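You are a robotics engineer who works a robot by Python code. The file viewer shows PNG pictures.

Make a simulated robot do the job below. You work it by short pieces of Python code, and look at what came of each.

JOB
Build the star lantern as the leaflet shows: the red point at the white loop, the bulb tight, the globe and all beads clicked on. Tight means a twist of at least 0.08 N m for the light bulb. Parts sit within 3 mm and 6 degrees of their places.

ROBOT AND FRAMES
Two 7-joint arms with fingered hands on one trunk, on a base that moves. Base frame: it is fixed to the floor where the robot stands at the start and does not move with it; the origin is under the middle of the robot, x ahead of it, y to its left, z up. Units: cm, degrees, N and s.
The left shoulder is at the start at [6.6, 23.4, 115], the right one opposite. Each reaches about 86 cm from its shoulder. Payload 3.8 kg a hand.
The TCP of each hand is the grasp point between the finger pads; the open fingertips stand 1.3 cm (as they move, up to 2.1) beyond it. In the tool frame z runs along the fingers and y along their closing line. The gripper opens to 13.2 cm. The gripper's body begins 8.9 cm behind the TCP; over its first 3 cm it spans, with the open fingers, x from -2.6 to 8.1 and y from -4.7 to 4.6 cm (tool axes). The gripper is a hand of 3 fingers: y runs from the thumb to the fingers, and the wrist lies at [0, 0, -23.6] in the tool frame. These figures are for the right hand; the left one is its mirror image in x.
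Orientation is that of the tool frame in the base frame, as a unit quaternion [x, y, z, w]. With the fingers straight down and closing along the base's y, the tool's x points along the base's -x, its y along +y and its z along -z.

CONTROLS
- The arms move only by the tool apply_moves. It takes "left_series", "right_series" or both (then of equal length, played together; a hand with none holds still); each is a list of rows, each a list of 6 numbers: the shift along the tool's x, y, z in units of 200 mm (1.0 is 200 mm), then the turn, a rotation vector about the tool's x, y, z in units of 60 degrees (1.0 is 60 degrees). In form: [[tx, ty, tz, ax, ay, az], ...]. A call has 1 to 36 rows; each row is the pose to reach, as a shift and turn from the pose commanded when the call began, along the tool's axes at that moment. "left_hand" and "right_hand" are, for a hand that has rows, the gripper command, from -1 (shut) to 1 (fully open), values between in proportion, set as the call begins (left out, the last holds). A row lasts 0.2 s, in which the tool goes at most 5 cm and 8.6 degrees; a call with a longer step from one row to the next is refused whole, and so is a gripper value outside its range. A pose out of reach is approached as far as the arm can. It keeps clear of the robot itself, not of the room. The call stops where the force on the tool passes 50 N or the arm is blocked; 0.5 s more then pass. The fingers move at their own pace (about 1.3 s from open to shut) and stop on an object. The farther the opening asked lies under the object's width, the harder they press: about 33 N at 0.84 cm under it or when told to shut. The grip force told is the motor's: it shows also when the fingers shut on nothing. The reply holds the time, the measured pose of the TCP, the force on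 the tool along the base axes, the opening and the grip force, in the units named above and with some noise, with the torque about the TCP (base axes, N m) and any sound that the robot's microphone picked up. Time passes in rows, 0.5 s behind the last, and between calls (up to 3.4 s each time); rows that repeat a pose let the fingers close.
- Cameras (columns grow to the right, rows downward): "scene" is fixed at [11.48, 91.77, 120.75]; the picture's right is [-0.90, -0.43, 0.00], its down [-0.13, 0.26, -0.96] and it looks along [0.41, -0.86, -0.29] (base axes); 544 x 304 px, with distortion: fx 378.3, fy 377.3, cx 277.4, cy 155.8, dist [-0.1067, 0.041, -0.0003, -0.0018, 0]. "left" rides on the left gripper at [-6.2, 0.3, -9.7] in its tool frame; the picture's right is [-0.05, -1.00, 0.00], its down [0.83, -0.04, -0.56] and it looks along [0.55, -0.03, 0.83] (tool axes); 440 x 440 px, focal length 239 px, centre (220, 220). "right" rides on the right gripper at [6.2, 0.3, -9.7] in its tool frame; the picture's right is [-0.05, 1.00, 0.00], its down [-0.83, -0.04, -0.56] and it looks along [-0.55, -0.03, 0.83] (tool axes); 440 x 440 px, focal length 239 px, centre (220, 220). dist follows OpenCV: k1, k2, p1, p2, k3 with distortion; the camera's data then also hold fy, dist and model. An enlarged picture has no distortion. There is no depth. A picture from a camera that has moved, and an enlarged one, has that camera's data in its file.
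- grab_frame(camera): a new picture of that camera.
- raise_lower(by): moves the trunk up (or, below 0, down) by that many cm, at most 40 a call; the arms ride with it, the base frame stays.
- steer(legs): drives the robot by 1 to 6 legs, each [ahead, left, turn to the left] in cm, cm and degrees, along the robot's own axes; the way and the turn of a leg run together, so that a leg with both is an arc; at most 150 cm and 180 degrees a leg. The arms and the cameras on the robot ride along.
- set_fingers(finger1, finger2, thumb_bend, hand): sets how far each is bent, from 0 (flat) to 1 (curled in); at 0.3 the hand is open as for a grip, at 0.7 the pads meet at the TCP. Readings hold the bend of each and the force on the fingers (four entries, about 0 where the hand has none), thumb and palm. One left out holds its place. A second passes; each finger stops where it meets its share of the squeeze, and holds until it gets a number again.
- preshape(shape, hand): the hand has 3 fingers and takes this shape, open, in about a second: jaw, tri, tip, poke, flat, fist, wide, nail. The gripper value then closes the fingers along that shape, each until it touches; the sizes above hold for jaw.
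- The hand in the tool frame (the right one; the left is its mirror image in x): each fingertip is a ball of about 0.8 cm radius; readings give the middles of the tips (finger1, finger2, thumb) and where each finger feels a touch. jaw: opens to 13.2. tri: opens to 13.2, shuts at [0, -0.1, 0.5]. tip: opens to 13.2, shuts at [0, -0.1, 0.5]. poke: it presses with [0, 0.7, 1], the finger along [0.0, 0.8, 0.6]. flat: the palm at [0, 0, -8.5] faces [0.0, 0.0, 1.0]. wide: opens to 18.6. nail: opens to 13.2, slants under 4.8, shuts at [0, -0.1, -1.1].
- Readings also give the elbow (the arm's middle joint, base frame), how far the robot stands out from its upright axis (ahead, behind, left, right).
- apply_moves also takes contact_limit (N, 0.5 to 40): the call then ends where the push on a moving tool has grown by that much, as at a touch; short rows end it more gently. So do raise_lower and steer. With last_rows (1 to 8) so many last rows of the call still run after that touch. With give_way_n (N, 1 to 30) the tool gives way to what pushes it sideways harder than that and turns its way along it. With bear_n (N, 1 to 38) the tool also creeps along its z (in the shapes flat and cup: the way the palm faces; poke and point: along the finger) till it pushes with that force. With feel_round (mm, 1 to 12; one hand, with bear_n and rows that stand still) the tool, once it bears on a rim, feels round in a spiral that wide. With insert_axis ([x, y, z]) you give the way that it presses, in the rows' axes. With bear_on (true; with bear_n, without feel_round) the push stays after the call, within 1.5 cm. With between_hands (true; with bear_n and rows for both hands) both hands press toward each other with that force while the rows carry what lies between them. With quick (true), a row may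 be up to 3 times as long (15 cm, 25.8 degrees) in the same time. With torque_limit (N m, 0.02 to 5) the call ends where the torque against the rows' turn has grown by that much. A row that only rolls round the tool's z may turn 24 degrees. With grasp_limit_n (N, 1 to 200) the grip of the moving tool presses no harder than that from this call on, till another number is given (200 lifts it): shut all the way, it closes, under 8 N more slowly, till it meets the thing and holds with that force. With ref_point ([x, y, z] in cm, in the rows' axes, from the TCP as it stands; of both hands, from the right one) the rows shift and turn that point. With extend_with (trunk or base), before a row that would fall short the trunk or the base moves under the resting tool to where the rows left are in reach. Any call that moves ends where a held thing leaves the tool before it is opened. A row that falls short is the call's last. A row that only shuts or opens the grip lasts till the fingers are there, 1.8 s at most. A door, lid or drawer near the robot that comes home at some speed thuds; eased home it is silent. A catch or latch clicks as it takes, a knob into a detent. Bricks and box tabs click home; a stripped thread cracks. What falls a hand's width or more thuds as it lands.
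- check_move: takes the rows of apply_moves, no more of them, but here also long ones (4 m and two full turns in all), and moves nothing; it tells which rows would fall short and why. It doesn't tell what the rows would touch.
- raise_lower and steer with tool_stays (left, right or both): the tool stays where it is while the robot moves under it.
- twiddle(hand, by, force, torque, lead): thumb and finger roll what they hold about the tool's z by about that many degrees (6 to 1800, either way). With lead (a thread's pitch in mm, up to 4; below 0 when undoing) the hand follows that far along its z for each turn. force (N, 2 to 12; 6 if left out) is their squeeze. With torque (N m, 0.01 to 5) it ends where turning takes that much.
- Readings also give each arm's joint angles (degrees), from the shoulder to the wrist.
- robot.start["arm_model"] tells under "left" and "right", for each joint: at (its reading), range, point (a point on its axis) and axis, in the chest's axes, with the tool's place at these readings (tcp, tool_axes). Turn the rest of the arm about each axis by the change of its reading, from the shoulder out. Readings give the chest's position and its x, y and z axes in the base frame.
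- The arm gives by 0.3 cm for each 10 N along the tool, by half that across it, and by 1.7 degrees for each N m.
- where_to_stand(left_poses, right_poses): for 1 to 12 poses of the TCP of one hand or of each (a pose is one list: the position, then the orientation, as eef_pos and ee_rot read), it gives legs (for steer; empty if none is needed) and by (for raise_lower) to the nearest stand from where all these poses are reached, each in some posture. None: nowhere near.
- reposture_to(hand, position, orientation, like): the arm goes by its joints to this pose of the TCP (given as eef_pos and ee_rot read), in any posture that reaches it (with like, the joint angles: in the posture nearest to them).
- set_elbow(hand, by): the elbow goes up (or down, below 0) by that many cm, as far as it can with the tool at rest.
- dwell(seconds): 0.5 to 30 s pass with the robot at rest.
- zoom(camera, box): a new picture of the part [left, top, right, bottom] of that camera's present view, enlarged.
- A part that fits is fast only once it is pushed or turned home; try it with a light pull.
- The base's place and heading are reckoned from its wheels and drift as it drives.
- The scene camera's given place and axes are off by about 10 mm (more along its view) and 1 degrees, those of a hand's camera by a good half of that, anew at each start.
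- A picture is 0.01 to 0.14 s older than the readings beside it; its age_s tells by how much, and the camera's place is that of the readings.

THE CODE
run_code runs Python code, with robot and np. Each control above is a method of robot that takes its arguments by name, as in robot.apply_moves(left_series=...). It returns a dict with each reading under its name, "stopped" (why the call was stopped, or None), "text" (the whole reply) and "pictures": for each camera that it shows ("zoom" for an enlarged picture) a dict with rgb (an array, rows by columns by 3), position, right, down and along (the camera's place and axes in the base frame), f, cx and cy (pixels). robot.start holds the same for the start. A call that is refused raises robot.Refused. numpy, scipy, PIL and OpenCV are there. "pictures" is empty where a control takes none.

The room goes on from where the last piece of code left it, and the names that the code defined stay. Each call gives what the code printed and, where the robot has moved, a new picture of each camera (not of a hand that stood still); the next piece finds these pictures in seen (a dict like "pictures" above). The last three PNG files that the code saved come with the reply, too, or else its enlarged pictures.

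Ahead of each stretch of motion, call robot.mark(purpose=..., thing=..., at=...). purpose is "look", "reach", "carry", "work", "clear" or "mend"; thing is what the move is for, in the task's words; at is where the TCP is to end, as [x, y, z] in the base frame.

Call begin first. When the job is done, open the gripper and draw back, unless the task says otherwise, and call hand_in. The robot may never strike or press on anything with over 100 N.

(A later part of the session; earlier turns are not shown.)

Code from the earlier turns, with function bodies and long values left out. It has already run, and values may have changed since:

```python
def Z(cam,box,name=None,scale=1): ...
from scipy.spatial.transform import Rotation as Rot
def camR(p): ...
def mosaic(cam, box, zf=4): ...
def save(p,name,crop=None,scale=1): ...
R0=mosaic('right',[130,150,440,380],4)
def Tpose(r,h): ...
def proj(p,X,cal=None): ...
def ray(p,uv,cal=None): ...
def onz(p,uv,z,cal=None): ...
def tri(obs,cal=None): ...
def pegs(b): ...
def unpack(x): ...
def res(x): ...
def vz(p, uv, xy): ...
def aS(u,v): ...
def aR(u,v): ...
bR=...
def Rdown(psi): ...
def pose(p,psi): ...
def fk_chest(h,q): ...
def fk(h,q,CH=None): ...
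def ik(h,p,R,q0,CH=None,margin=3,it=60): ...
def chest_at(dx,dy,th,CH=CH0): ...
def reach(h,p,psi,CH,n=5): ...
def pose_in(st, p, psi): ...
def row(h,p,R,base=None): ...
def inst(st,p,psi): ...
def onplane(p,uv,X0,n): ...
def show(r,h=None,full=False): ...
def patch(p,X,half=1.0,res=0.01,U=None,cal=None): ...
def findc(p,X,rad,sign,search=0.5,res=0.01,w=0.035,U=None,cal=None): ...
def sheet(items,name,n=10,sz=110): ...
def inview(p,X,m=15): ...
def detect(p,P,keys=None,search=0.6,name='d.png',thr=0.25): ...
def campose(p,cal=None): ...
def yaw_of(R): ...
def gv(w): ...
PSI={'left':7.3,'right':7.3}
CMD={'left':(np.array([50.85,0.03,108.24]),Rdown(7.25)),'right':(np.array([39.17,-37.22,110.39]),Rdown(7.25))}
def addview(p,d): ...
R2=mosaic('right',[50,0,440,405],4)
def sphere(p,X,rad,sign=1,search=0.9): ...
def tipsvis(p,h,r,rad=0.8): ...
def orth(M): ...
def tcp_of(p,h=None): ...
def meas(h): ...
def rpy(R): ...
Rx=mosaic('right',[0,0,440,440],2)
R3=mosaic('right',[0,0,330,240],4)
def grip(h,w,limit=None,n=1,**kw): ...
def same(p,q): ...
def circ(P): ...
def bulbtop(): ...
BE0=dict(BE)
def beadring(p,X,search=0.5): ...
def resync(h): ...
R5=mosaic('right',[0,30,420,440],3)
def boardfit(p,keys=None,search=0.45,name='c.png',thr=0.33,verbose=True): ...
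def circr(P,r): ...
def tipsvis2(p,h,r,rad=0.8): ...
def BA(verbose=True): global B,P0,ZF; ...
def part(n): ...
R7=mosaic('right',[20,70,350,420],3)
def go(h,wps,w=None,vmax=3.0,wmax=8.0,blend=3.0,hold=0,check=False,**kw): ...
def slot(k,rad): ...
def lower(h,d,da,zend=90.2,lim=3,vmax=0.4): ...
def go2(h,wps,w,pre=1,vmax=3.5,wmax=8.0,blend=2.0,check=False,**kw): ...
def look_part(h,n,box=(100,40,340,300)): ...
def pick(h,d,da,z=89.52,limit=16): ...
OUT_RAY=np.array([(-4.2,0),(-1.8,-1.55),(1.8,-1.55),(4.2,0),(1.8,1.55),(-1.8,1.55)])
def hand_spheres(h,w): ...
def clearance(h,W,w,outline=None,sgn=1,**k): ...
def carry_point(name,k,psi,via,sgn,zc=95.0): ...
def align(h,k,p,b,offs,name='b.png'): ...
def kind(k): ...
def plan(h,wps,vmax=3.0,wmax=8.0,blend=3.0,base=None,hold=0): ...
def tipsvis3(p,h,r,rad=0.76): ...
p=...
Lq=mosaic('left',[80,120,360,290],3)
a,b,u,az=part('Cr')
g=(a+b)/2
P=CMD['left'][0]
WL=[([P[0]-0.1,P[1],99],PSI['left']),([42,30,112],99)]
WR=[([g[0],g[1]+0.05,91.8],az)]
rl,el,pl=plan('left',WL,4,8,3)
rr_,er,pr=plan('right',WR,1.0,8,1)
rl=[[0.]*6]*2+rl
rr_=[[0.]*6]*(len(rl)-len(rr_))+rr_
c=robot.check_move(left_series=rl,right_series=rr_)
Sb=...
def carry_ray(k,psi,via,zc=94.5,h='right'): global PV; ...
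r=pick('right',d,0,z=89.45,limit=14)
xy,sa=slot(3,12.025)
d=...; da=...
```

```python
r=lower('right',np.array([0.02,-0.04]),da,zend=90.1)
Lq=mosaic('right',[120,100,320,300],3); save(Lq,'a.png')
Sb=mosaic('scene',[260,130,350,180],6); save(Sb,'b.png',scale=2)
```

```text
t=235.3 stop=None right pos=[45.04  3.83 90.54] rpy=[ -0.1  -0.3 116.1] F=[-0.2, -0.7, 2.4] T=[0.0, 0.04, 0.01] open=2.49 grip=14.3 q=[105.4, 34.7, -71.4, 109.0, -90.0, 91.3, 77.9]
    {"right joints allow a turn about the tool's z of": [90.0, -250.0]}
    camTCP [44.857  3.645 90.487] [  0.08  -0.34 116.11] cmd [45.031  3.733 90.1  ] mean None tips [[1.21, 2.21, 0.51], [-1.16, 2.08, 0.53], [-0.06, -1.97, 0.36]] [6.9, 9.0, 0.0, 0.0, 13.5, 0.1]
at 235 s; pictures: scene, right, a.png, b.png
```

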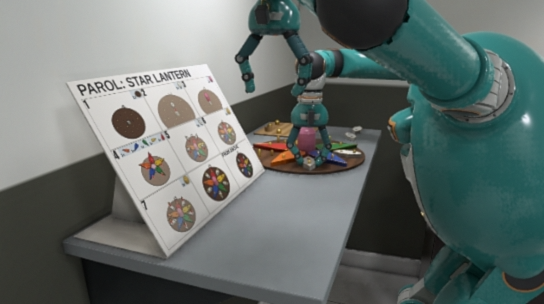

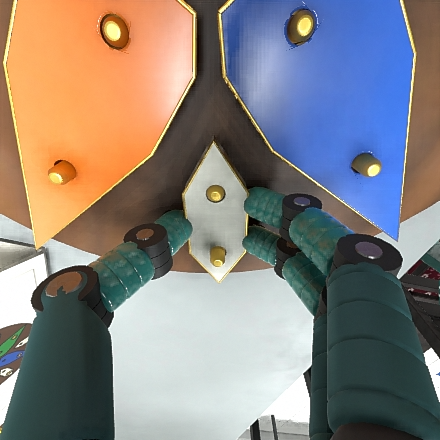

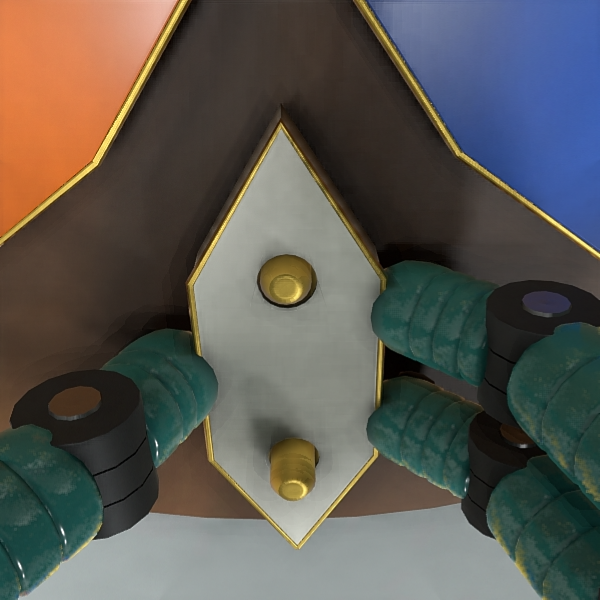

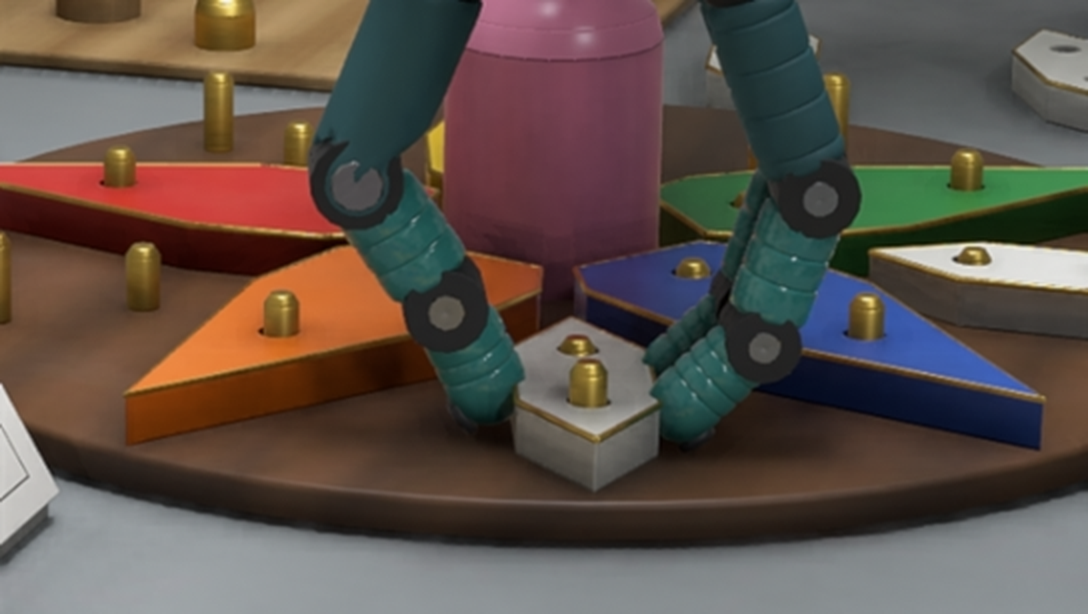

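```python
def to_ray(n,via,z0=99.3):
    a,b,u,az=part(n); g=(a+b)/2+[0.05,0.1,0]; P=CMD['right'][0]
    W=[([P[0],P[1],z0],PSI['right'])]+via+[([g[0],g[1]+2,94],az),([g[0],g[1],91.8],az)]
    cl=clearance('right',W,3.8,vmax=4,blend=2.5)
    if not go2('right',W,3.8,vmax=4,blend=2.5,check=True) or min(cl)<1: return None,None
    robot.mark(purpose='reach',thing='a white ray',at=[float(g[0]),float(g[1]),89.55])
    r=go2('right',W,3.8,vmax=4,blend=2.5)
    return look_part('right',n,(120,80,330,300))
d,da=to_ray('Ar',[([44.5,-14,99.3],107)])
```

```text
globe [ 2.9  3.7  5.2  7.4  7.6  7.2  6.5  5.2  2.8  1.3  1.6  4.   7.1 10.5 14.1 17.8 21.5 24.8 27.5 29.6 30.9 31.6] min 1.26 wall 24.2 leaflet 7.62
22 every row is in reach
right fingertips at the last pose, as now bent (base frame): [[42.2, -44.3, 91.3], [42.1, -41.9, 91.3], [46.3, -42.9, 91.4]]
t=240.9 stop=None right pos=[ 44.3  -43.03  91.82] rpy=[-0.2 -0.3 93.1] F=[-0.1, 0.1, -0.6] T=[-0.03, 0.01, 0.0] open=3.73 grip=0.0 q=[77.0, 122.7, -69.8, 128.3, -75.3, 68.3, 29.8]
    {"right joints allow a turn about the tool's z of": [140.0, -200.0]}
    camTCP [ 44.334 -43.144  91.742] [-0.21 -0.28 93.12] cmd [ 44.159 -43.096  91.8  ] tips [[1.13, 2.69, 0.57], [-1.19, 2.75, 0.53], [0.06, -2.79, 0.31]]
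holes [ 44.398 -44.89   44.199 -41.303] spacing 3.593 grip-TCP [-0.035  0.048] turn 0.05
at 241 s; pictures: scene, right, b.png, a.png
```

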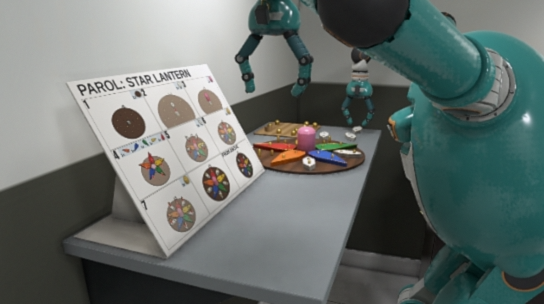

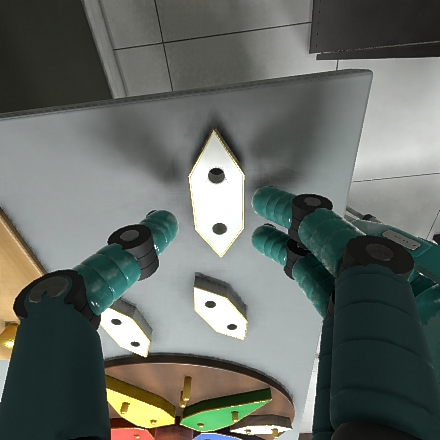

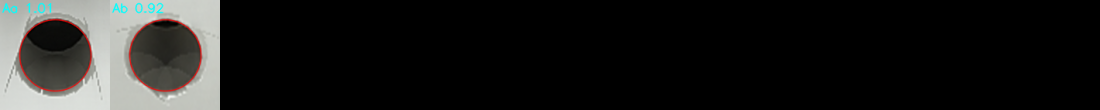

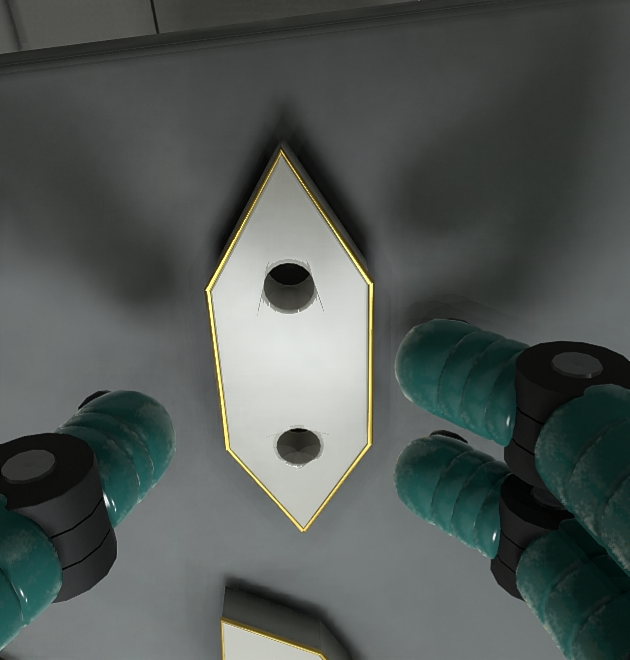

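```python
r=pick('right',d,0,z=89.53,limit=14)
xy,sa=slot(1,12.025)
if r and 2.2<r['right_opening']<3.0: d,da=carry_ray(1,sa,[([56,-18,99.3],62),([xy[0],xy[1]-1.5,99.3],sa+1)])
```

```text
t=242.3 stop=None right pos=[ 44.29 -43.03  89.58] rpy=[-0.2 -0.3 93.1] F=[-0.1, 0.5, -0.8] T=[-0.01, 0.0, 0.0] open=3.73 grip=0.0 q=[74.6, 121.0, -71.6, 128.6, -78.4, 64.7, 31.3]
    {"right joints allow a turn about the tool's z of": [140.0, -200.0]}
    camTCP [ 44.161 -43.133  89.419] [-0.13 -0.17 93.03] cmd [ 44.124 -43.048  89.53 ] mean None tips [[1.13, 2.69, 0.57], [-1.19, 2.75, 0.53], [0.06, -2.79, 0.31]] [0.0, 0.0, 0.1, 0.0, 0.0, 0.1]
t=243.5 stop=None right pos=[ 44.29 -43.04  89.6 ] rpy=[-0.2 -0.3 93.1] F=[-0.9, -0.2, 0.7] T=[0.02, 0.0, 0.03] open=2.67 grip=14.0 q=[74.6, 121.0, -71.6, 128.7, -78.4, 64.8, 31.3]
    {"right joints allow a turn about the tool's z of": [140.0, -200.0]}
    camTCP [ 44.164 -43.137  89.437] [-0.15 -0.15 93.03] tips [[1.16, 2.03, 0.45], [-1.14, 2.16, 0.53], [-0.03, -2.11, 0.41]] [6.0, 6.4, 0.0, 0.1, 12.4, 0.0]
[[1.11, 1.45, 0.49], [-1.18, 1.48, 0.52], [-0.11, -1.51, 0.34]]
22 every row is in reach
right fingertips at the last pose, as now bent (base frame): [[56.7, 1.8, 93.0], [58.3, 3.5, 93.0], [60.3, -0.4, 93.1]]
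globe [29.7 29.7 29.7 29.1 27.9 25.7 22.9 19.9 17.  14.3 11.8  9.3  6.8  4.9  3.5  2.6  2.8  3.   3.5  4.2  4.7  5.   5.1] min 2.48 wall 12.8 leaflet 6.34
t=248.3 stop=None right pos=[58.81  1.15 93.55] rpy=[ 0.1 -0.1 43.1] F=[0.4, 0.2, -0.5] T=[-0.03, 0.0, 0.02] open=2.66 grip=14.2 q=[105.9, 37.2, -68.3, 84.0, -89.5, 94.7, 123.7]
    {"right joints allow a turn about the tool's z of": [40.0, -290.0]}
    camTCP [58.903  1.137 93.498] [ 0.12 -0.17 43.06] cmd [58.875  1.008 93.3  ] mean None tips [[1.16, 2.03, 0.45], [-1.14, 2.16, 0.53], [-0.03, -2.11, 0.41]] [6.1, 6.0, 0.0, 0.0, 12.1, 0.0]
board [ 0.079 -0.082  0.085  0.051] n 4 ['0i', '0o', '2i', '2o'] rms 0.014
hole z 93.23 93.43 err inner [-0.071 -0.078] outer [-0.062 -0.141] -> shift [-0.065 -0.108] turn -0.82
at 248 s; pictures: scene, right, a.png, c.png, b.png
```

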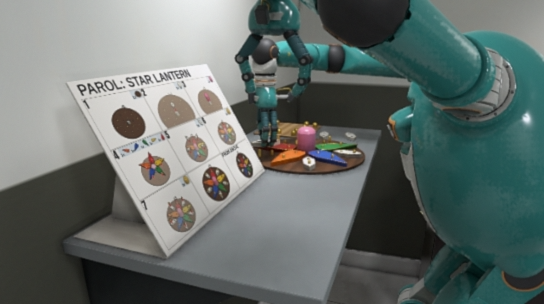

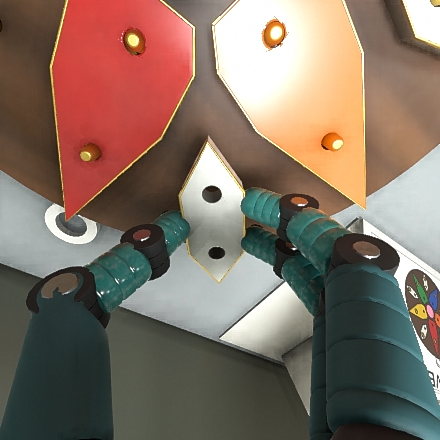

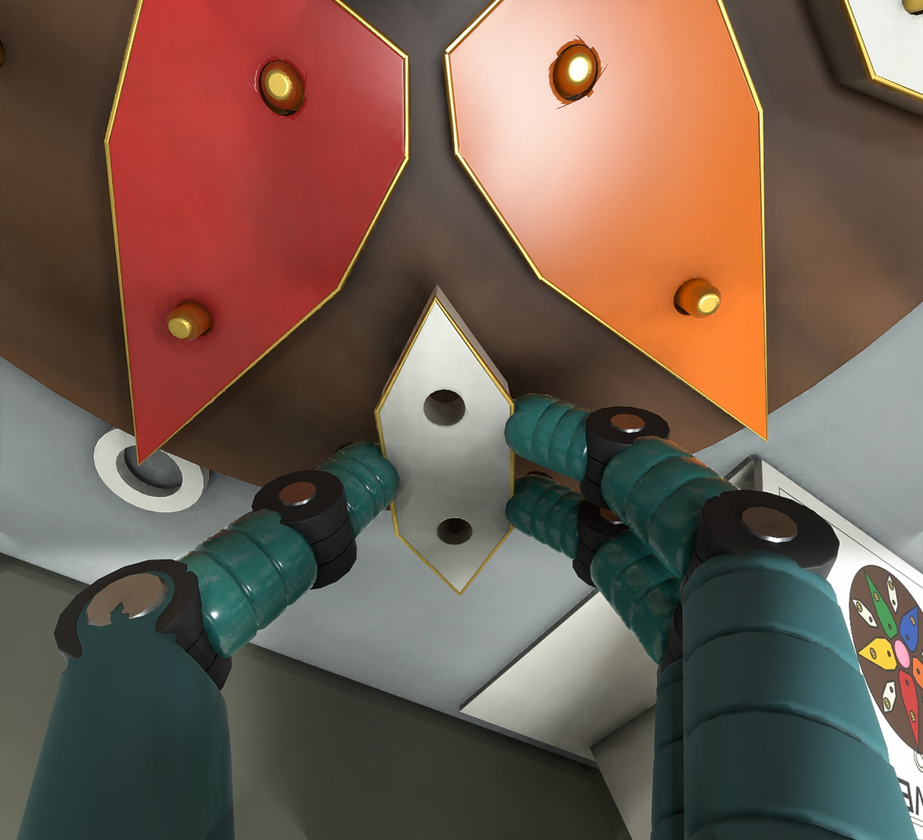

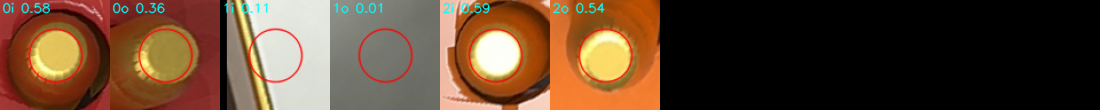

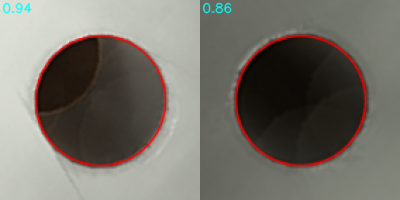

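```python
r=lower('right',np.array([-0.035,-0.08]),da,zend=90.15)
Lq=mosaic('right',[120,100,320,300],3); save(Lq,'c.png')
if r['right_eef_pos'][2]<90.7:
    d,da=to_ray('Br',[([53,-17,99.3],85)])
```

```text
t=250.4 stop=None right pos=[58.89  0.99 90.43] rpy=[ 0.  -0.3 42.2] F=[0.2, -1.1, 1.3] T=[0.02, 0.03, 0.04] open=2.69 grip=14.3 q=[103.2, 36.7, -69.8, 84.4, -91.8, 92.1, 124.6]
    {"right joints allow a turn about the tool's z of": [40.0, -290.0]}
    camTCP [58.978  1.028 90.454] [ 0.15 -0.32 42.22] cmd [58.84   0.928 90.15 ] mean None tips [[1.16, 2.03, 0.45], [-1.09, 2.02, 0.52], [-0.03, -2.11, 0.41]] [6.5, 6.7, 0.1, 0.1, 12.7, 0.1]
globe [ 2.9  3.7  5.3  7.6  7.6  7.   5.6  3.7  1.7  1.3  1.6  3.5  6.3  9.6 12.2 13.8 15.3 16.6 17.6 18.3] min 1.28 wall 12.7 leaflet 5.78
20 every row is in reach
right fingertips at the last pose, as now bent (base frame): [[42.8, -34.2, 91.3], [41.6, -32.1, 91.4], [45.7, -31.1, 91.5]]
t=255.7 stop=None right pos=[ 43.97 -32.05  91.75] rpy=[ -0.1  -0.3 120.9] F=[0.1, 0.9, 0.1] T=[0.0, -0.03, 0.01] open=3.94 grip=0.0 q=[74.5, 107.3, -55.0, 137.4, -79.7, 76.9, 28.3]
    {"right joints allow a turn about the tool's z of": [140.0, -200.0]}
    camTCP [ 43.874 -32.232  91.755] [ -0.06  -0.41 120.86] cmd [ 43.822 -32.221  91.8  ] tips [[1.2, 2.69, 0.57], [-1.27, 2.72, 0.46], [-0.02, -2.88, 0.4]]
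holes [ 44.717 -33.74   42.857 -30.621] spacing 3.632 grip-TCP [-0.087  0.052] turn -0.04
at 256 s; pictures: scene, right, c.png, b.png, a.png
```

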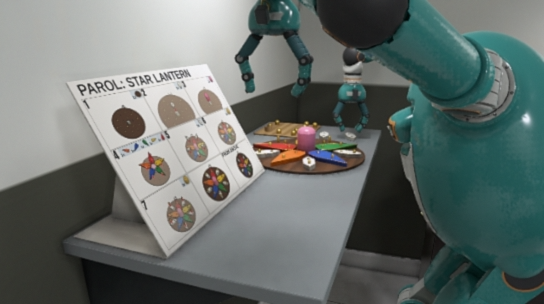

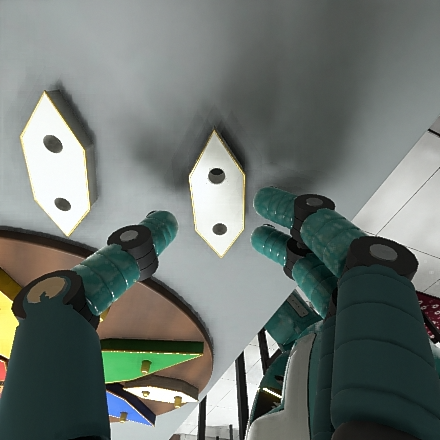

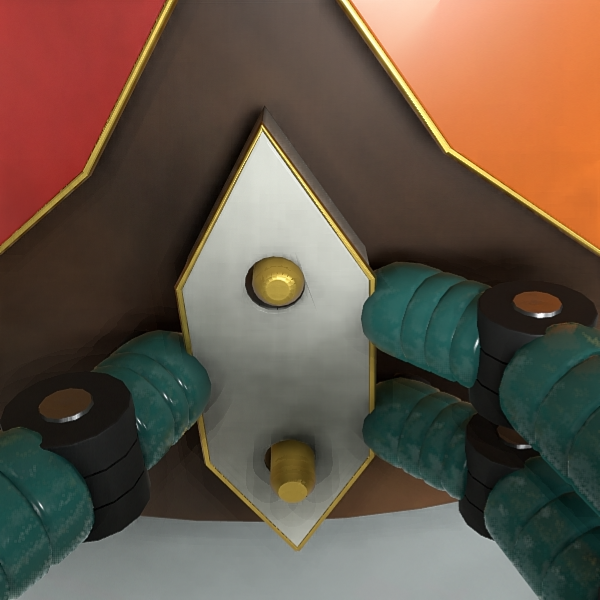

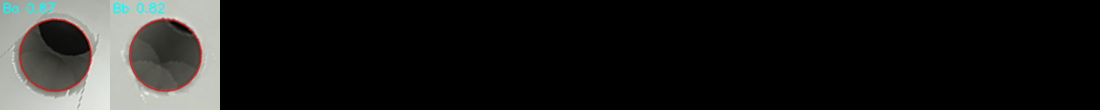

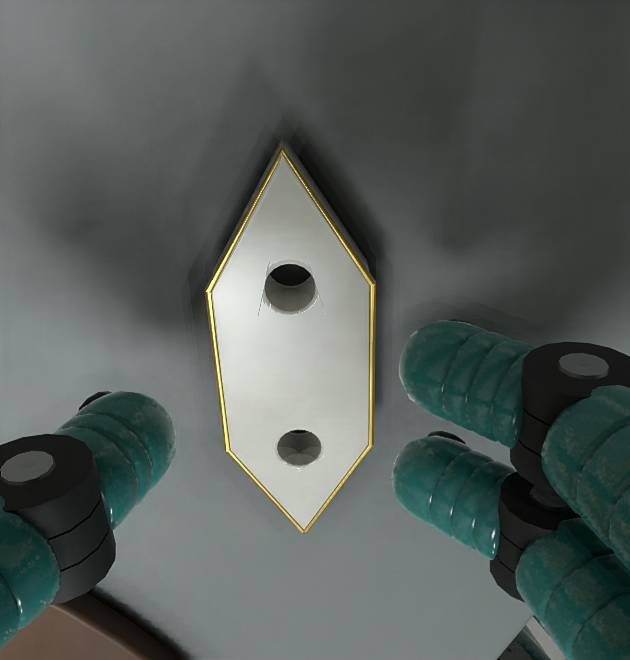

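```python
def align(h,k,p,b,offs,name='b.png'):
    P,R=tcp_of(p); az=np.radians(b[2]+36*k); u=np.array([np.cos(az),np.sin(az),0])
    z=P[2]-(0.27 if h=='left' else 0.15); uvs=[];it=[]
    for o in offs:
        X=P+o*u; X[2]=z; uv,sc,Xn,vis=findc(p,X,0.465,-1,0.45,w=0.025); uvs.append(uv); it.append((f'{sc:.2f}',vis))
    sheet(it,name,2,200)
    Q=pegs(b); pi,po=Q[f'{k}i'],Q[f'{k}o']; sp=np.linalg.norm((po-pi)[:2])
    H=onz(p,uvs,z); s0=np.linalg.norm(H[1]-H[0]); C,_=campose(p); z2=C[2]-(C[2]-z)*sp/s0
    zz=(z+z2)/2; H=onz(p,uvs,zz)
    da=np.degrees(np.arctan2(*(po-pi)[[1,0]])-np.arctan2(*(H[1]-H[0])[[1,0]])); da=(da+180)%360-180
    Rz=Rot.from_euler('z',da,degrees=True).as_matrix()
    Pn=(pi+po)/2+Rz@(P-H.mean(0)); d=(Pn-P)[:2]
    print('hole z',z.round(2),z2.round(2),'err inner',(pi-H[0])[:2],'outer',(po-H[1])[:2],'-> shift',d,'turn',da.round(2))
    return d,da
r=pick('right',d,0,z=89.55,limit=14)
xy,sa=slot(9,12.025)
if r and 2.2<r['right_opening']<3.0: d,da=carry_ray(9,sa-180,[([58,-18,95],sa-185)])
```

```text
t=257.1 stop=None right pos=[ 43.83 -32.15  89.61] rpy=[ -0.1  -0.3 120.9] F=[0.1, 0.2, -0.4] T=[-0.01, 0.0, -0.02] open=3.94 grip=0.1 q=[72.0, 106.0, -56.5, 137.8, -83.5, 74.6, 29.6]
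    {"right joints allow a turn about the tool's z of": [140.0, -200.0]}
    camTCP [ 43.738 -32.275  89.619] [  0.02  -0.36 120.83] cmd [ 43.735 -32.169  89.55 ] mean None tips [[1.2, 2.69, 0.57], [-1.27, 2.72, 0.46], [-0.02, -2.88, 0.4]] [0.0, 0.0, 0.1, 0.1, 0.0, 0.0]
t=258.4 stop=None right pos=[ 43.83 -32.16  89.61] rpy=[ -0.1  -0.3 120.9] F=[-0.9, 0.9, -0.9] T=[0.01, -0.01, -0.02] open=2.65 grip=14.5 q=[72.0, 106.0, -56.5, 137.9, -83.6, 74.6, 29.6]
    {"right joints allow a turn about the tool's z of": [140.0, -200.0]}
    camTCP [ 43.725 -32.276  89.627] [ -0.    -0.33 120.83] tips [[1.2, 2.1, 0.56], [-1.2, 1.98, 0.48], [0.05, -2.13, 0.45]] [5.3, 6.4, 0.0, 0.0, 11.5, 0.0]
[[1.2, 1.52, 0.47], [-1.16, 1.48, 0.43], [-0.07, -1.49, 0.46]]
14 every row is in reach
right fingertips at the last pose, as now bent (base frame): [[60.6, -15.3, 92.9], [58.6, -14.1, 92.9], [61.6, -11.1, 93.0]]
globe [18.8 18.8 18.8 18.4 17.6 16.2 14.2 12.2 10.6  8.9  7.4  6.4  5.7  5.4  5.2] min 5.2 wall 9.6 leaflet 20.64
t=261.6 stop=None right pos=[ 60.54 -12.9   93.37] rpy=[ -0.2  -0.3 150.8] F=[-0.1, 0.4, 0.3] T=[0.01, 0.01, -0.02] open=2.64 grip=14.2 q=[95.4, 56.8, -59.6, 96.4, -90.3, 98.1, 6.6]
    {"right joints allow a turn about the tool's z of": [160.0, -170.0]}
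    camTCP [ 60.585 -12.824  93.46 ] [ -0.19  -0.27 150.94] cmd [ 60.529 -13.031  93.3  ] mean None tips [[1.2, 2.1, 0.56], [-1.2, 1.98, 0.48], [0.05, -2.13, 0.45]] [5.6, 6.8, 0.0, 0.0, 12.1, 0.0]
board [0.056 0.166 0.179 0.103] n 4 ['0i', '2i', '6i', '8i'] rms 0.008
hole z 93.31 93.17 err inner [-0.244 -0.079] outer [-0.163  0.012] -> shift [-0.203 -0.041] turn 1.91
at 262 s; pictures: scene, right, a.png, c.png, b.png
```

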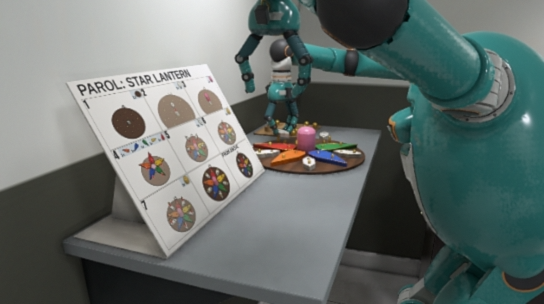

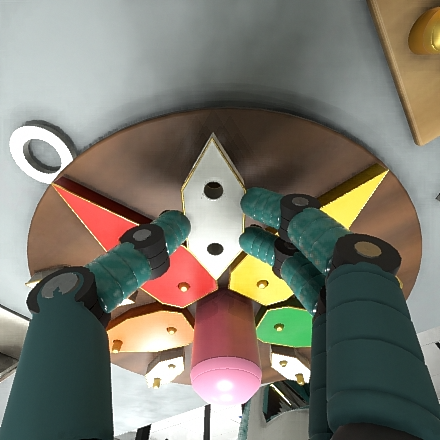

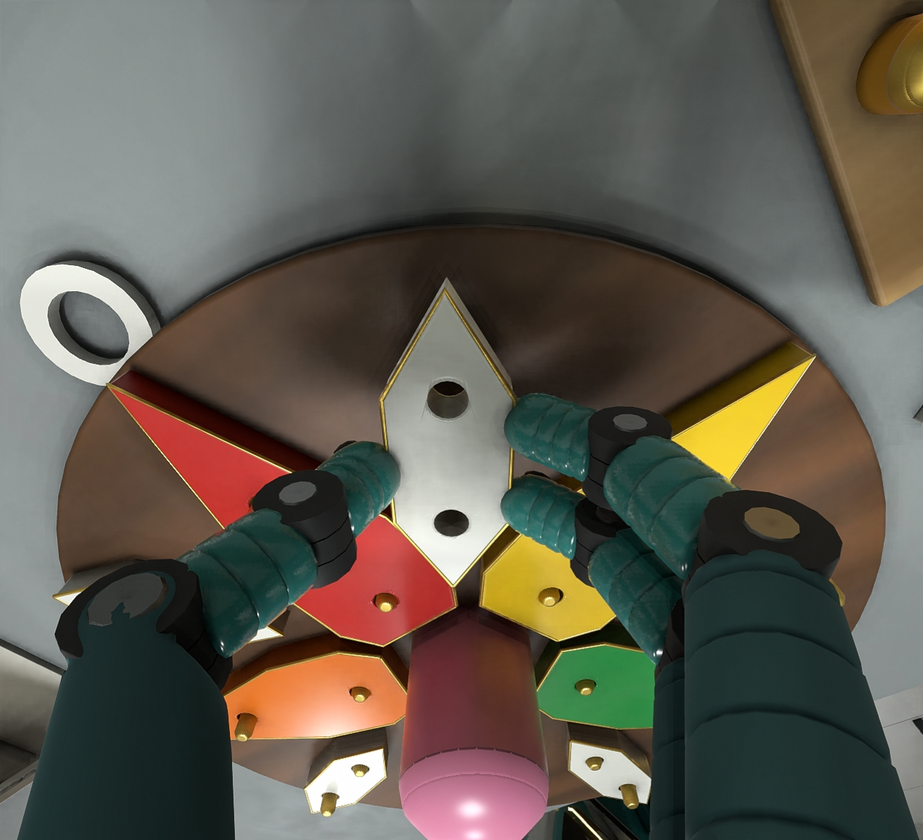

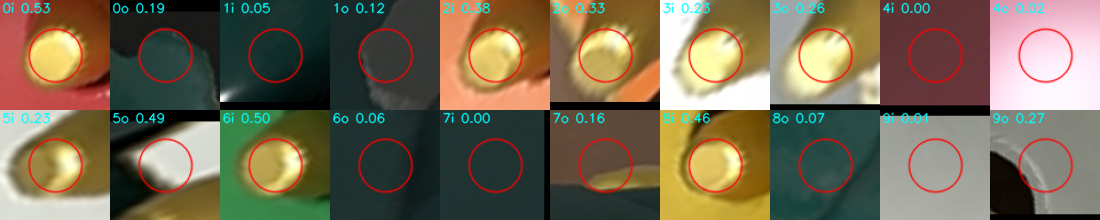

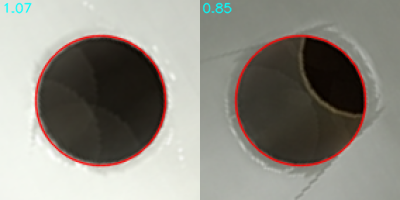

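```python
p=PV
for dz in (0,0.1):
    T_=onz(p,np.array([(107,385),(816,357)])/0.7,90.23+dz); print(dz,T_[:,:2].ravel(),np.linalg.norm(T_[0]-T_[1]),2*16.62*np.sin(np.radians(36)),'mid',T_.mean(0)[:2],'az',np.degrees(np.arctan2(*(T_[0]-T_[1])[[1,0]]))+270-324)
    e=onz(p,np.array([(57,520),(80,420),(160,330),(260,268),(360,237),(470,226),(580,235),(680,268),(780,335),(860,420),(886,505)])/0.7,89.07+dz); print(circ(e))
b,_=boardfit(p,keys=['0i','8i','2i','6i'],thr=0.3)
print('tips mid by fit',b[:2]+16.62*np.cos(np.radians(36))*np.array([np.cos(np.radians(b[2]-36)),np.sin(np.radians(b[2]-36))]))
```

```text
0 [ 66.628  -4.9    56.892 -22.178] 19.83269960924045 19.537981786201808 mid [ 61.76  -13.539] az 6.597128195989342
(array([50.273, -6.964]), np.float64(16.727539976654167))
0.1 [ 66.627  -4.989  56.964 -22.135] 19.681263972986503 19.537981786201808 mid [ 61.796 -13.562] az 6.597128195989285
(array([50.387, -7.031]), np.float64(16.610206879153154))
board [0.056 0.166 0.179 0.103] n 4 ['0i', '8i', '2i', '6i'] rms 0.008
tips mid by fit [ 61.845 -13.523]
at 262 s; pictures: c.png
```

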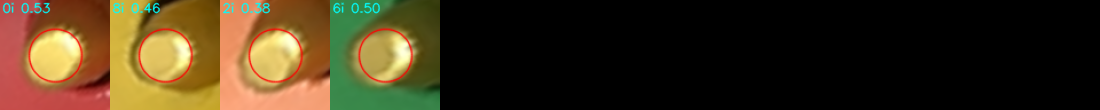

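```python
r=lower('right',np.array([-0.21,-0.06]),1.7,zend=90.15)
Lq=mosaic('right',[120,100,320,300],3); save(Lq,'c.png')
if r['right_eef_pos'][2]<90.7:
    d,da=to_ray('Dr',[],z0=95)
```

```text
t=264.1 stop=stopped in row 9 (right hand): the force on the tool changed by as much as was asked; the commanded pose now lies on the row's line, as far along as the tool got right pos=[ 60.39 -13.02  90.7 ] rpy=[ -0.2  -0.3 152.7] F=[0.6, 0.3, 0.9] T=[0.03, 0.01, 0.01] open=2.58 grip=14.5 q=[92.7, 56.6, -60.6, 97.2, -92.5, 95.5, 4.9]
    {"right joints allow a turn about the tool's z of": [170.0, -170.0], 'stopped in row 9 (right hand)': "the force on the tool changed by as much as was asked; the commanded pose now lies on the row's line, as far along as the tool got"}
    camTCP [ 60.366 -13.274  90.718] [ -0.14  -0.25 152.66] cmd [ 60.319 -13.091  90.711] mean None tips [[1.2, 2.1, 0.56], [-1.16, 2.03, 0.63], [0.05, -2.13, 0.45]] [6.1, 6.8, 0.0, 0.1, 13.1, 0.0]
at 264 s; pictures: scene, right, c.png
```

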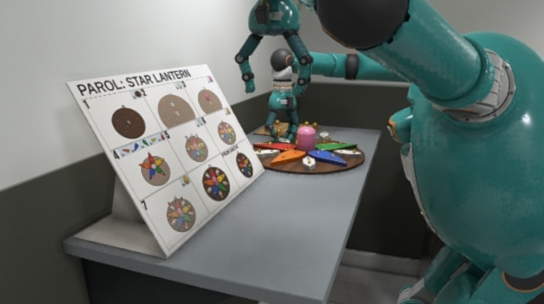

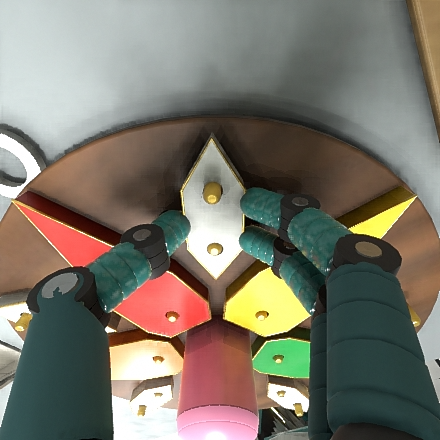

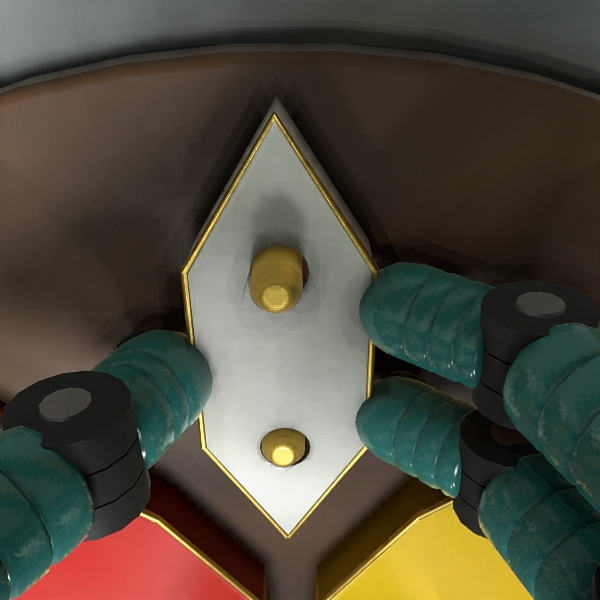

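```python
d,da=to_ray('Dr',[],z0=95)
Sb=mosaic('scene',[245,120,375,180],6); save(Sb,'c.png',scale=1.6)
```

```text
globe [ 7.7  7.7  7.7  7.8  8.   8.6  9.5 10.6 12.  13.6 15.1 16.5 17.7 18.3] min 7.67 wall 9.7 leaflet 20.38
14 every row is in reach
right fingertips at the last pose, as now bent (base frame): [[50.8, -31.3, 91.2], [50.3, -28.9, 91.1], [54.5, -29.0, 91.3]]
t=268.0 stop=None right pos=[ 52.41 -29.45  91.75] rpy=[ -0.   -0.3 106.1] F=[0.0, -0.1, -0.4] T=[-0.01, 0.0, 0.0] open=3.78 grip=0.0 q=[77.6, 90.2, -52.8, 120.3, -83.9, 87.2, 42.0]
    {"right joints allow a turn about the tool's z of": [130.0, -210.0]}
    camTCP [ 52.406 -29.591  91.719] [ -0.02  -0.36 105.85] cmd [ 52.415 -29.654  91.8  ] tips [[1.24, 2.62, 0.49], [-1.2, 2.66, 0.56], [-0.04, -2.79, 0.35]]
holes [ 52.864 -31.329  51.886 -27.819] spacing 3.644 grip-TCP [-0.031  0.017] turn -0.29
at 268 s; pictures: scene, right, b.png, a.png, c.png
```

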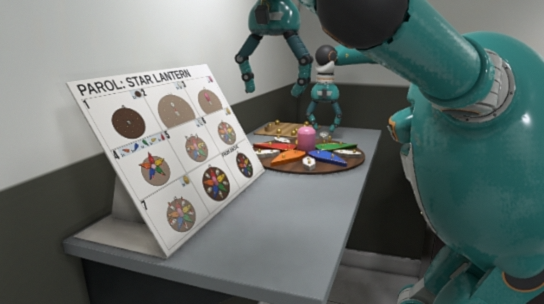

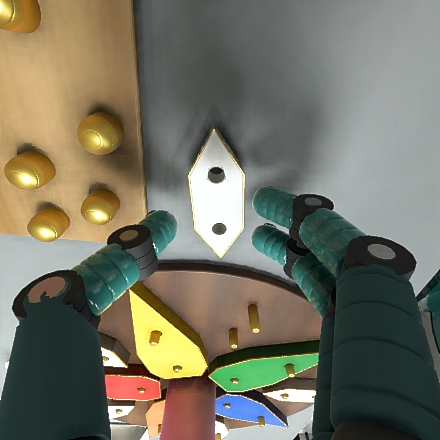

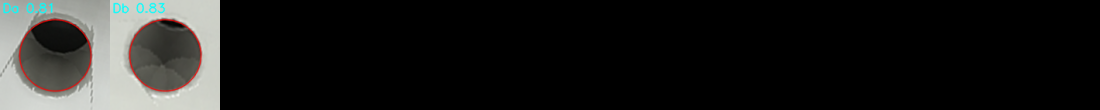

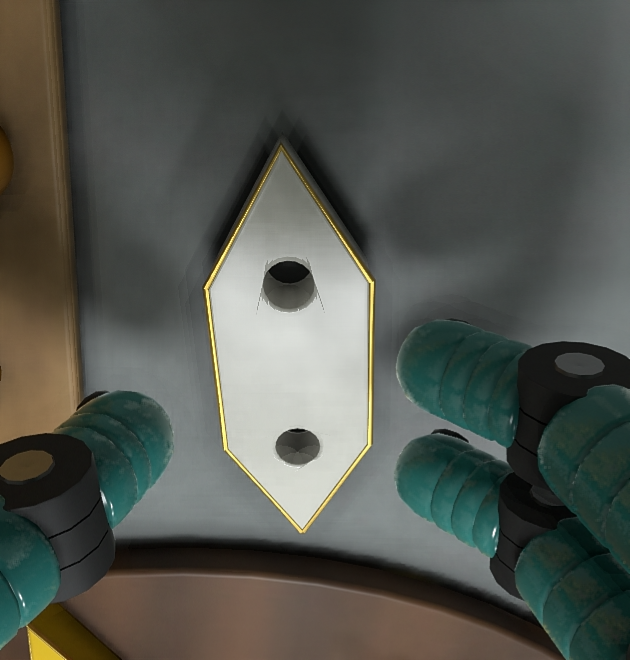

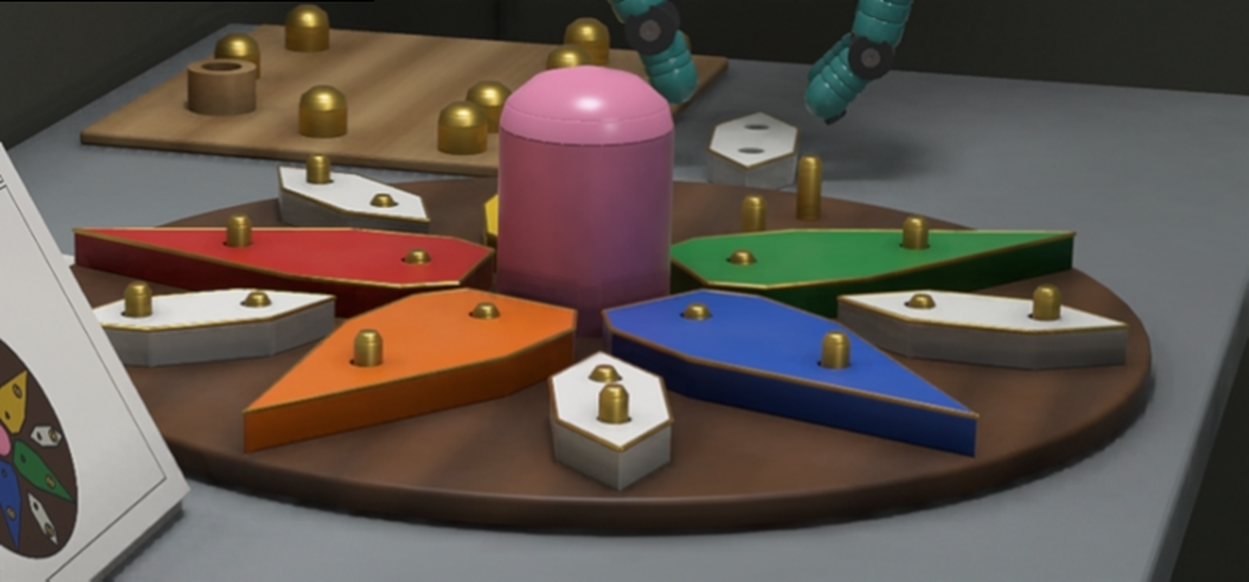

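```python
R8=mosaic('right',[0,0,150,260],4)
r=pick('right',d,0,z=89.55,limit=14)
xy,sa=slot(7,12.025)
if r and 2.2<r['right_opening']<3.0: d,da=carry_ray(7,sa-180,[],zc=95)
```

```text
t=269.8 stop=stopped in row 5 (right hand): the force on the tool changed by as much as was asked; the commanded pose now lies on the row's line, as far along as the tool got right pos=[ 52.49 -29.53  89.51] rpy=[ -0.   -0.3 106.1] F=[0.6, -0.4, 0.1] T=[-0.02, 0.0, 0.01] open=3.89 grip=0.0 q=[75.3, 89.3, -53.9, 120.4, -86.5, 84.9, 42.1]
    {"right joints allow a turn about the tool's z of": [130.0, -210.0], 'stopped in row 5 (right hand)': "the force on the tool changed by as much as was asked; the commanded pose now lies on the row's line, as far along as the tool got"}
    camTCP [ 52.367 -29.573  89.44 ] [ -0.11  -0.46 105.95] cmd [ 52.384 -29.637  89.55 ] mean None tips [[1.24, 2.62, 0.49], [-1.2, 2.76, 0.53], [-0.04, -2.79, 0.35]] [0.1, 0.0, 0.0, 0.1, 0.0, 0.1]
t=271.2 stop=None right pos=[ 52.49 -29.54  89.52] rpy=[ -0.   -0.3 106.1] F=[0.0, 0.3, 0.4] T=[0.02, 0.03, -0.01] open=2.79 grip=13.9 q=[75.3, 89.3, -53.9, 120.5, -86.5, 84.9, 42.1]
    {"right joints allow a turn about the tool's z of": [130.0, -210.0]}
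    camTCP [ 52.363 -29.585  89.458] [ -0.13  -0.44 105.93] tips [[1.21, 2.1, 0.53], [-1.19, 2.16, 0.52], [0.0, -2.05, 0.32]] [6.3, 5.8, 0.1, 0.0, 11.9, 0.1]
[[1.18, 1.59, 0.45], [-1.29, 1.63, 0.49], [-0.06, -1.39, 0.27]]
10 every row is in reach
right fingertips at the last pose, as now bent (base frame): [[45.5, -19.6, 92.8], [45.9, -17.3, 92.8], [49.8, -19.3, 93.0]]
globe [15.9 15.9 15.9 15.6 14.8 13.4 11.4  9.3  7.6  6.4  5.6] min 5.2 wall 20.9 leaflet 27.84
t=273.6 stop=None right pos=[ 47.64 -18.84  93.25] rpy=[-0.1 -0.3 78.8] F=[-0.6, -0.2, -0.4] T=[-0.03, -0.01, -0.03] open=2.79 grip=13.6 q=[86.6, 74.8, -53.3, 129.5, -84.4, 94.9, 93.5]
    {"right joints allow a turn about the tool's z of": [80.0, -260.0]}
    camTCP [ 47.697 -18.952  93.297] [-0.13 -0.34 78.79] cmd [ 47.688 -18.943  93.3  ] mean None tips [[1.21, 2.1, 0.53], [-1.19, 2.16, 0.52], [0.0, -2.05, 0.32]] [6.3, 5.7, 0.0, 0.0, 12.0, 0.1]
board [ 0.119 -0.065  0.192  0.069] n 4 ['0i', '4i', '6i', '8i'] rms 0.008
hole z 93.15 93.19 err inner [ 0.105 -0.062] outer [ 0.103 -0.053] -> shift [ 0.104 -0.057] turn -0.06
at 274 s; pictures: scene, right, a.png, c.png, b.png
```

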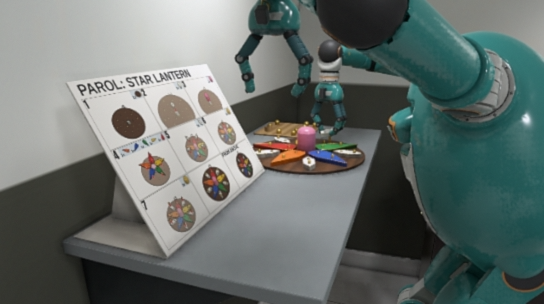

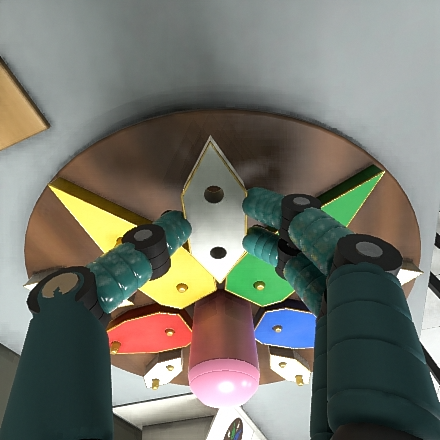

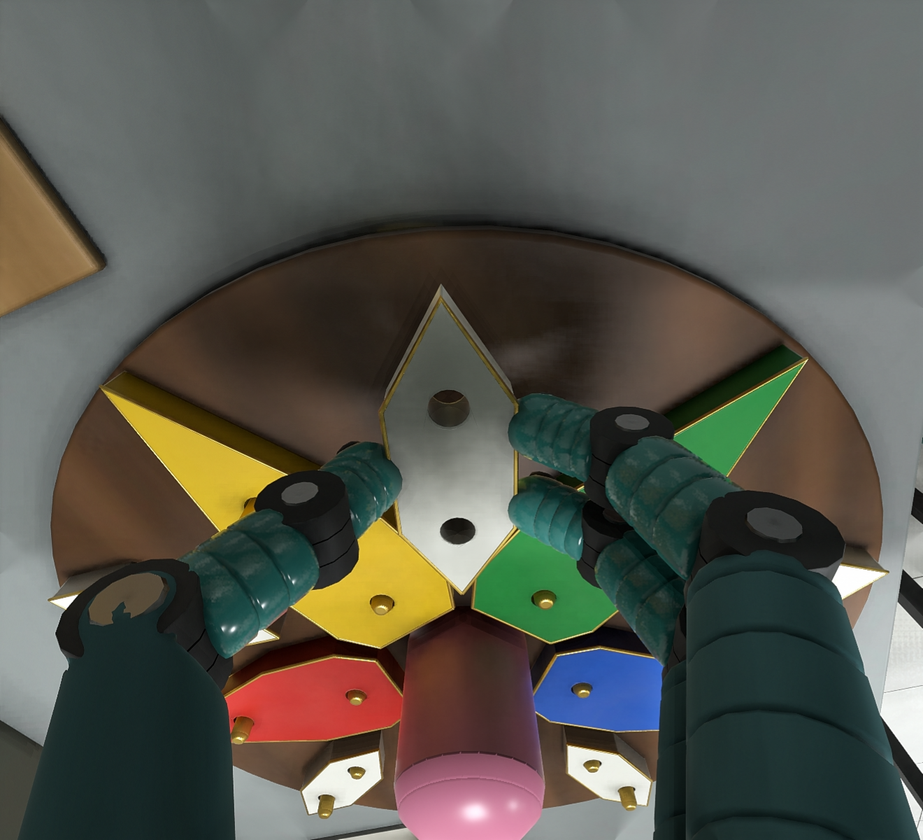

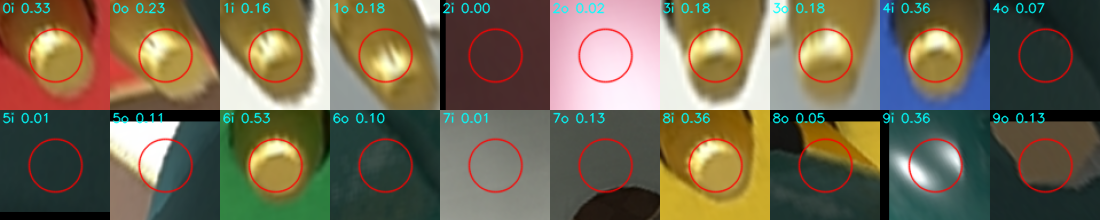

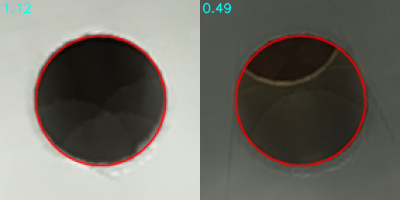

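```python
r=lower('right',np.array([0.10,-0.01]),0,zend=90.15)
Lq=mosaic('right',[120,100,320,300],3); save(Lq,'c.png')
# bead positions from the top rings in near-vertical views
RB=0.41; it=[]; BE={}
for k in BE0:
    X=onz(R0,aR(*bR[k]),89.35)[0]; X[2]=90.2; ob=[]
    for nm,p in (('2',R2),('3',R3),('5',R5),('7',R7),('8',R8),('x',Rx)):
        if inview(p,X,30):
            C,d_=campose(p); v=(X-C)/np.linalg.norm(X-C)
            if -v[2]<0.78: continue
            uv,sc,Xn,vis=beadring(p,X,0.45); it.append((f'{k}{nm} {sc:.1f}',vis)); ob.append((nm,round(sc,1),Xn[:2].round(2)))
    print(k,X[:2].round(2),ob); BE[k]=X
sheet(it,'a.png',9,140)
```

```text
t=276.1 stop=stopped in row 9 (right hand): the force on the tool changed by as much as was asked; the commanded pose now lies on the row's line, as far along as the tool got right pos=[ 47.91 -18.81  90.44] rpy=[-0.1 -0.2 79. ] F=[0.0, -1.0, -0.2] T=[0.02, 0.02, 0.03] open=2.8 grip=14.3 q=[84.5, 74.3, -56.4, 129.5, -88.4, 91.8, 93.1]
    {"right joints allow a turn about the tool's z of": [80.0, -260.0], 'stopped in row 9 (right hand)': "the force on the tool changed by as much as was asked; the commanded pose now lies on the row's line, as far along as the tool got"}
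    camTCP [ 47.727 -19.01   90.322] [-0.01 -0.29 78.97] cmd [ 47.788 -18.953  90.382] mean None tips [[1.2, 2.06, 0.34], [-1.19, 2.16, 0.52], [0.0, -2.05, 0.32]] [6.7, 6.0, 0.1, 0.0, 12.7, 0.0]
a [ 59.8  -41.14] [('7', np.float64(3.2), array([ 60.09, -40.91]))]
b [ 63.35 -41.48] [('5', np.float64(2.4), array([ 63.3 , -41.39]))]
c [ 62.12 -36.56] [('2', np.float64(3.7), array([ 62.22, -36.54])), ('x', np.float64(3.5), array([ 62.17, -36.57]))]
d [ 58.73 -32.37] [('2', np.float64(4.8), array([ 58.82, -32.33])), ('8', np.float64(3.2), array([ 58.97, -32.13]))]
e [ 58.93 -28.06] [('2', np.float64(5.5), array([ 59.  , -27.98]))]
f [ 62.46 -29.54] [('2', np.float64(5.1), array([ 62.58, -29.46])), ('x', np.float64(5.4), array([ 62.53, -29.5 ]))]
g [ 62.05 -26.07] [('2', np.float64(5.2), array([ 62.16, -25.96]))]
h [ 67.69 -26.21] [('2', np.float64(4.1), array([ 67.83, -26.1 ])), ('3', np.float64(5.1), array([ 67.65, -26.11])), ('x', np.float64(1.6), array([ 67.91, -25.85]))]
j [ 74.56 -39.17] [('5', np.float64(3.2), array([ 74.65, -38.98]))]
i [ 74.72 -33.01] [('2', np.float64(2.6), array([ 74.88, -33.  ])), ('3', np.float64(2.3), array([ 74.76, -33.09])), ('5', np.float64(3.9), array([ 74.8 , -32.93])), ('x', np.float64(3.6), array([ 74.8 , -33.04]))]
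at 276 s; pictures: scene, right, c.png, a.png
```

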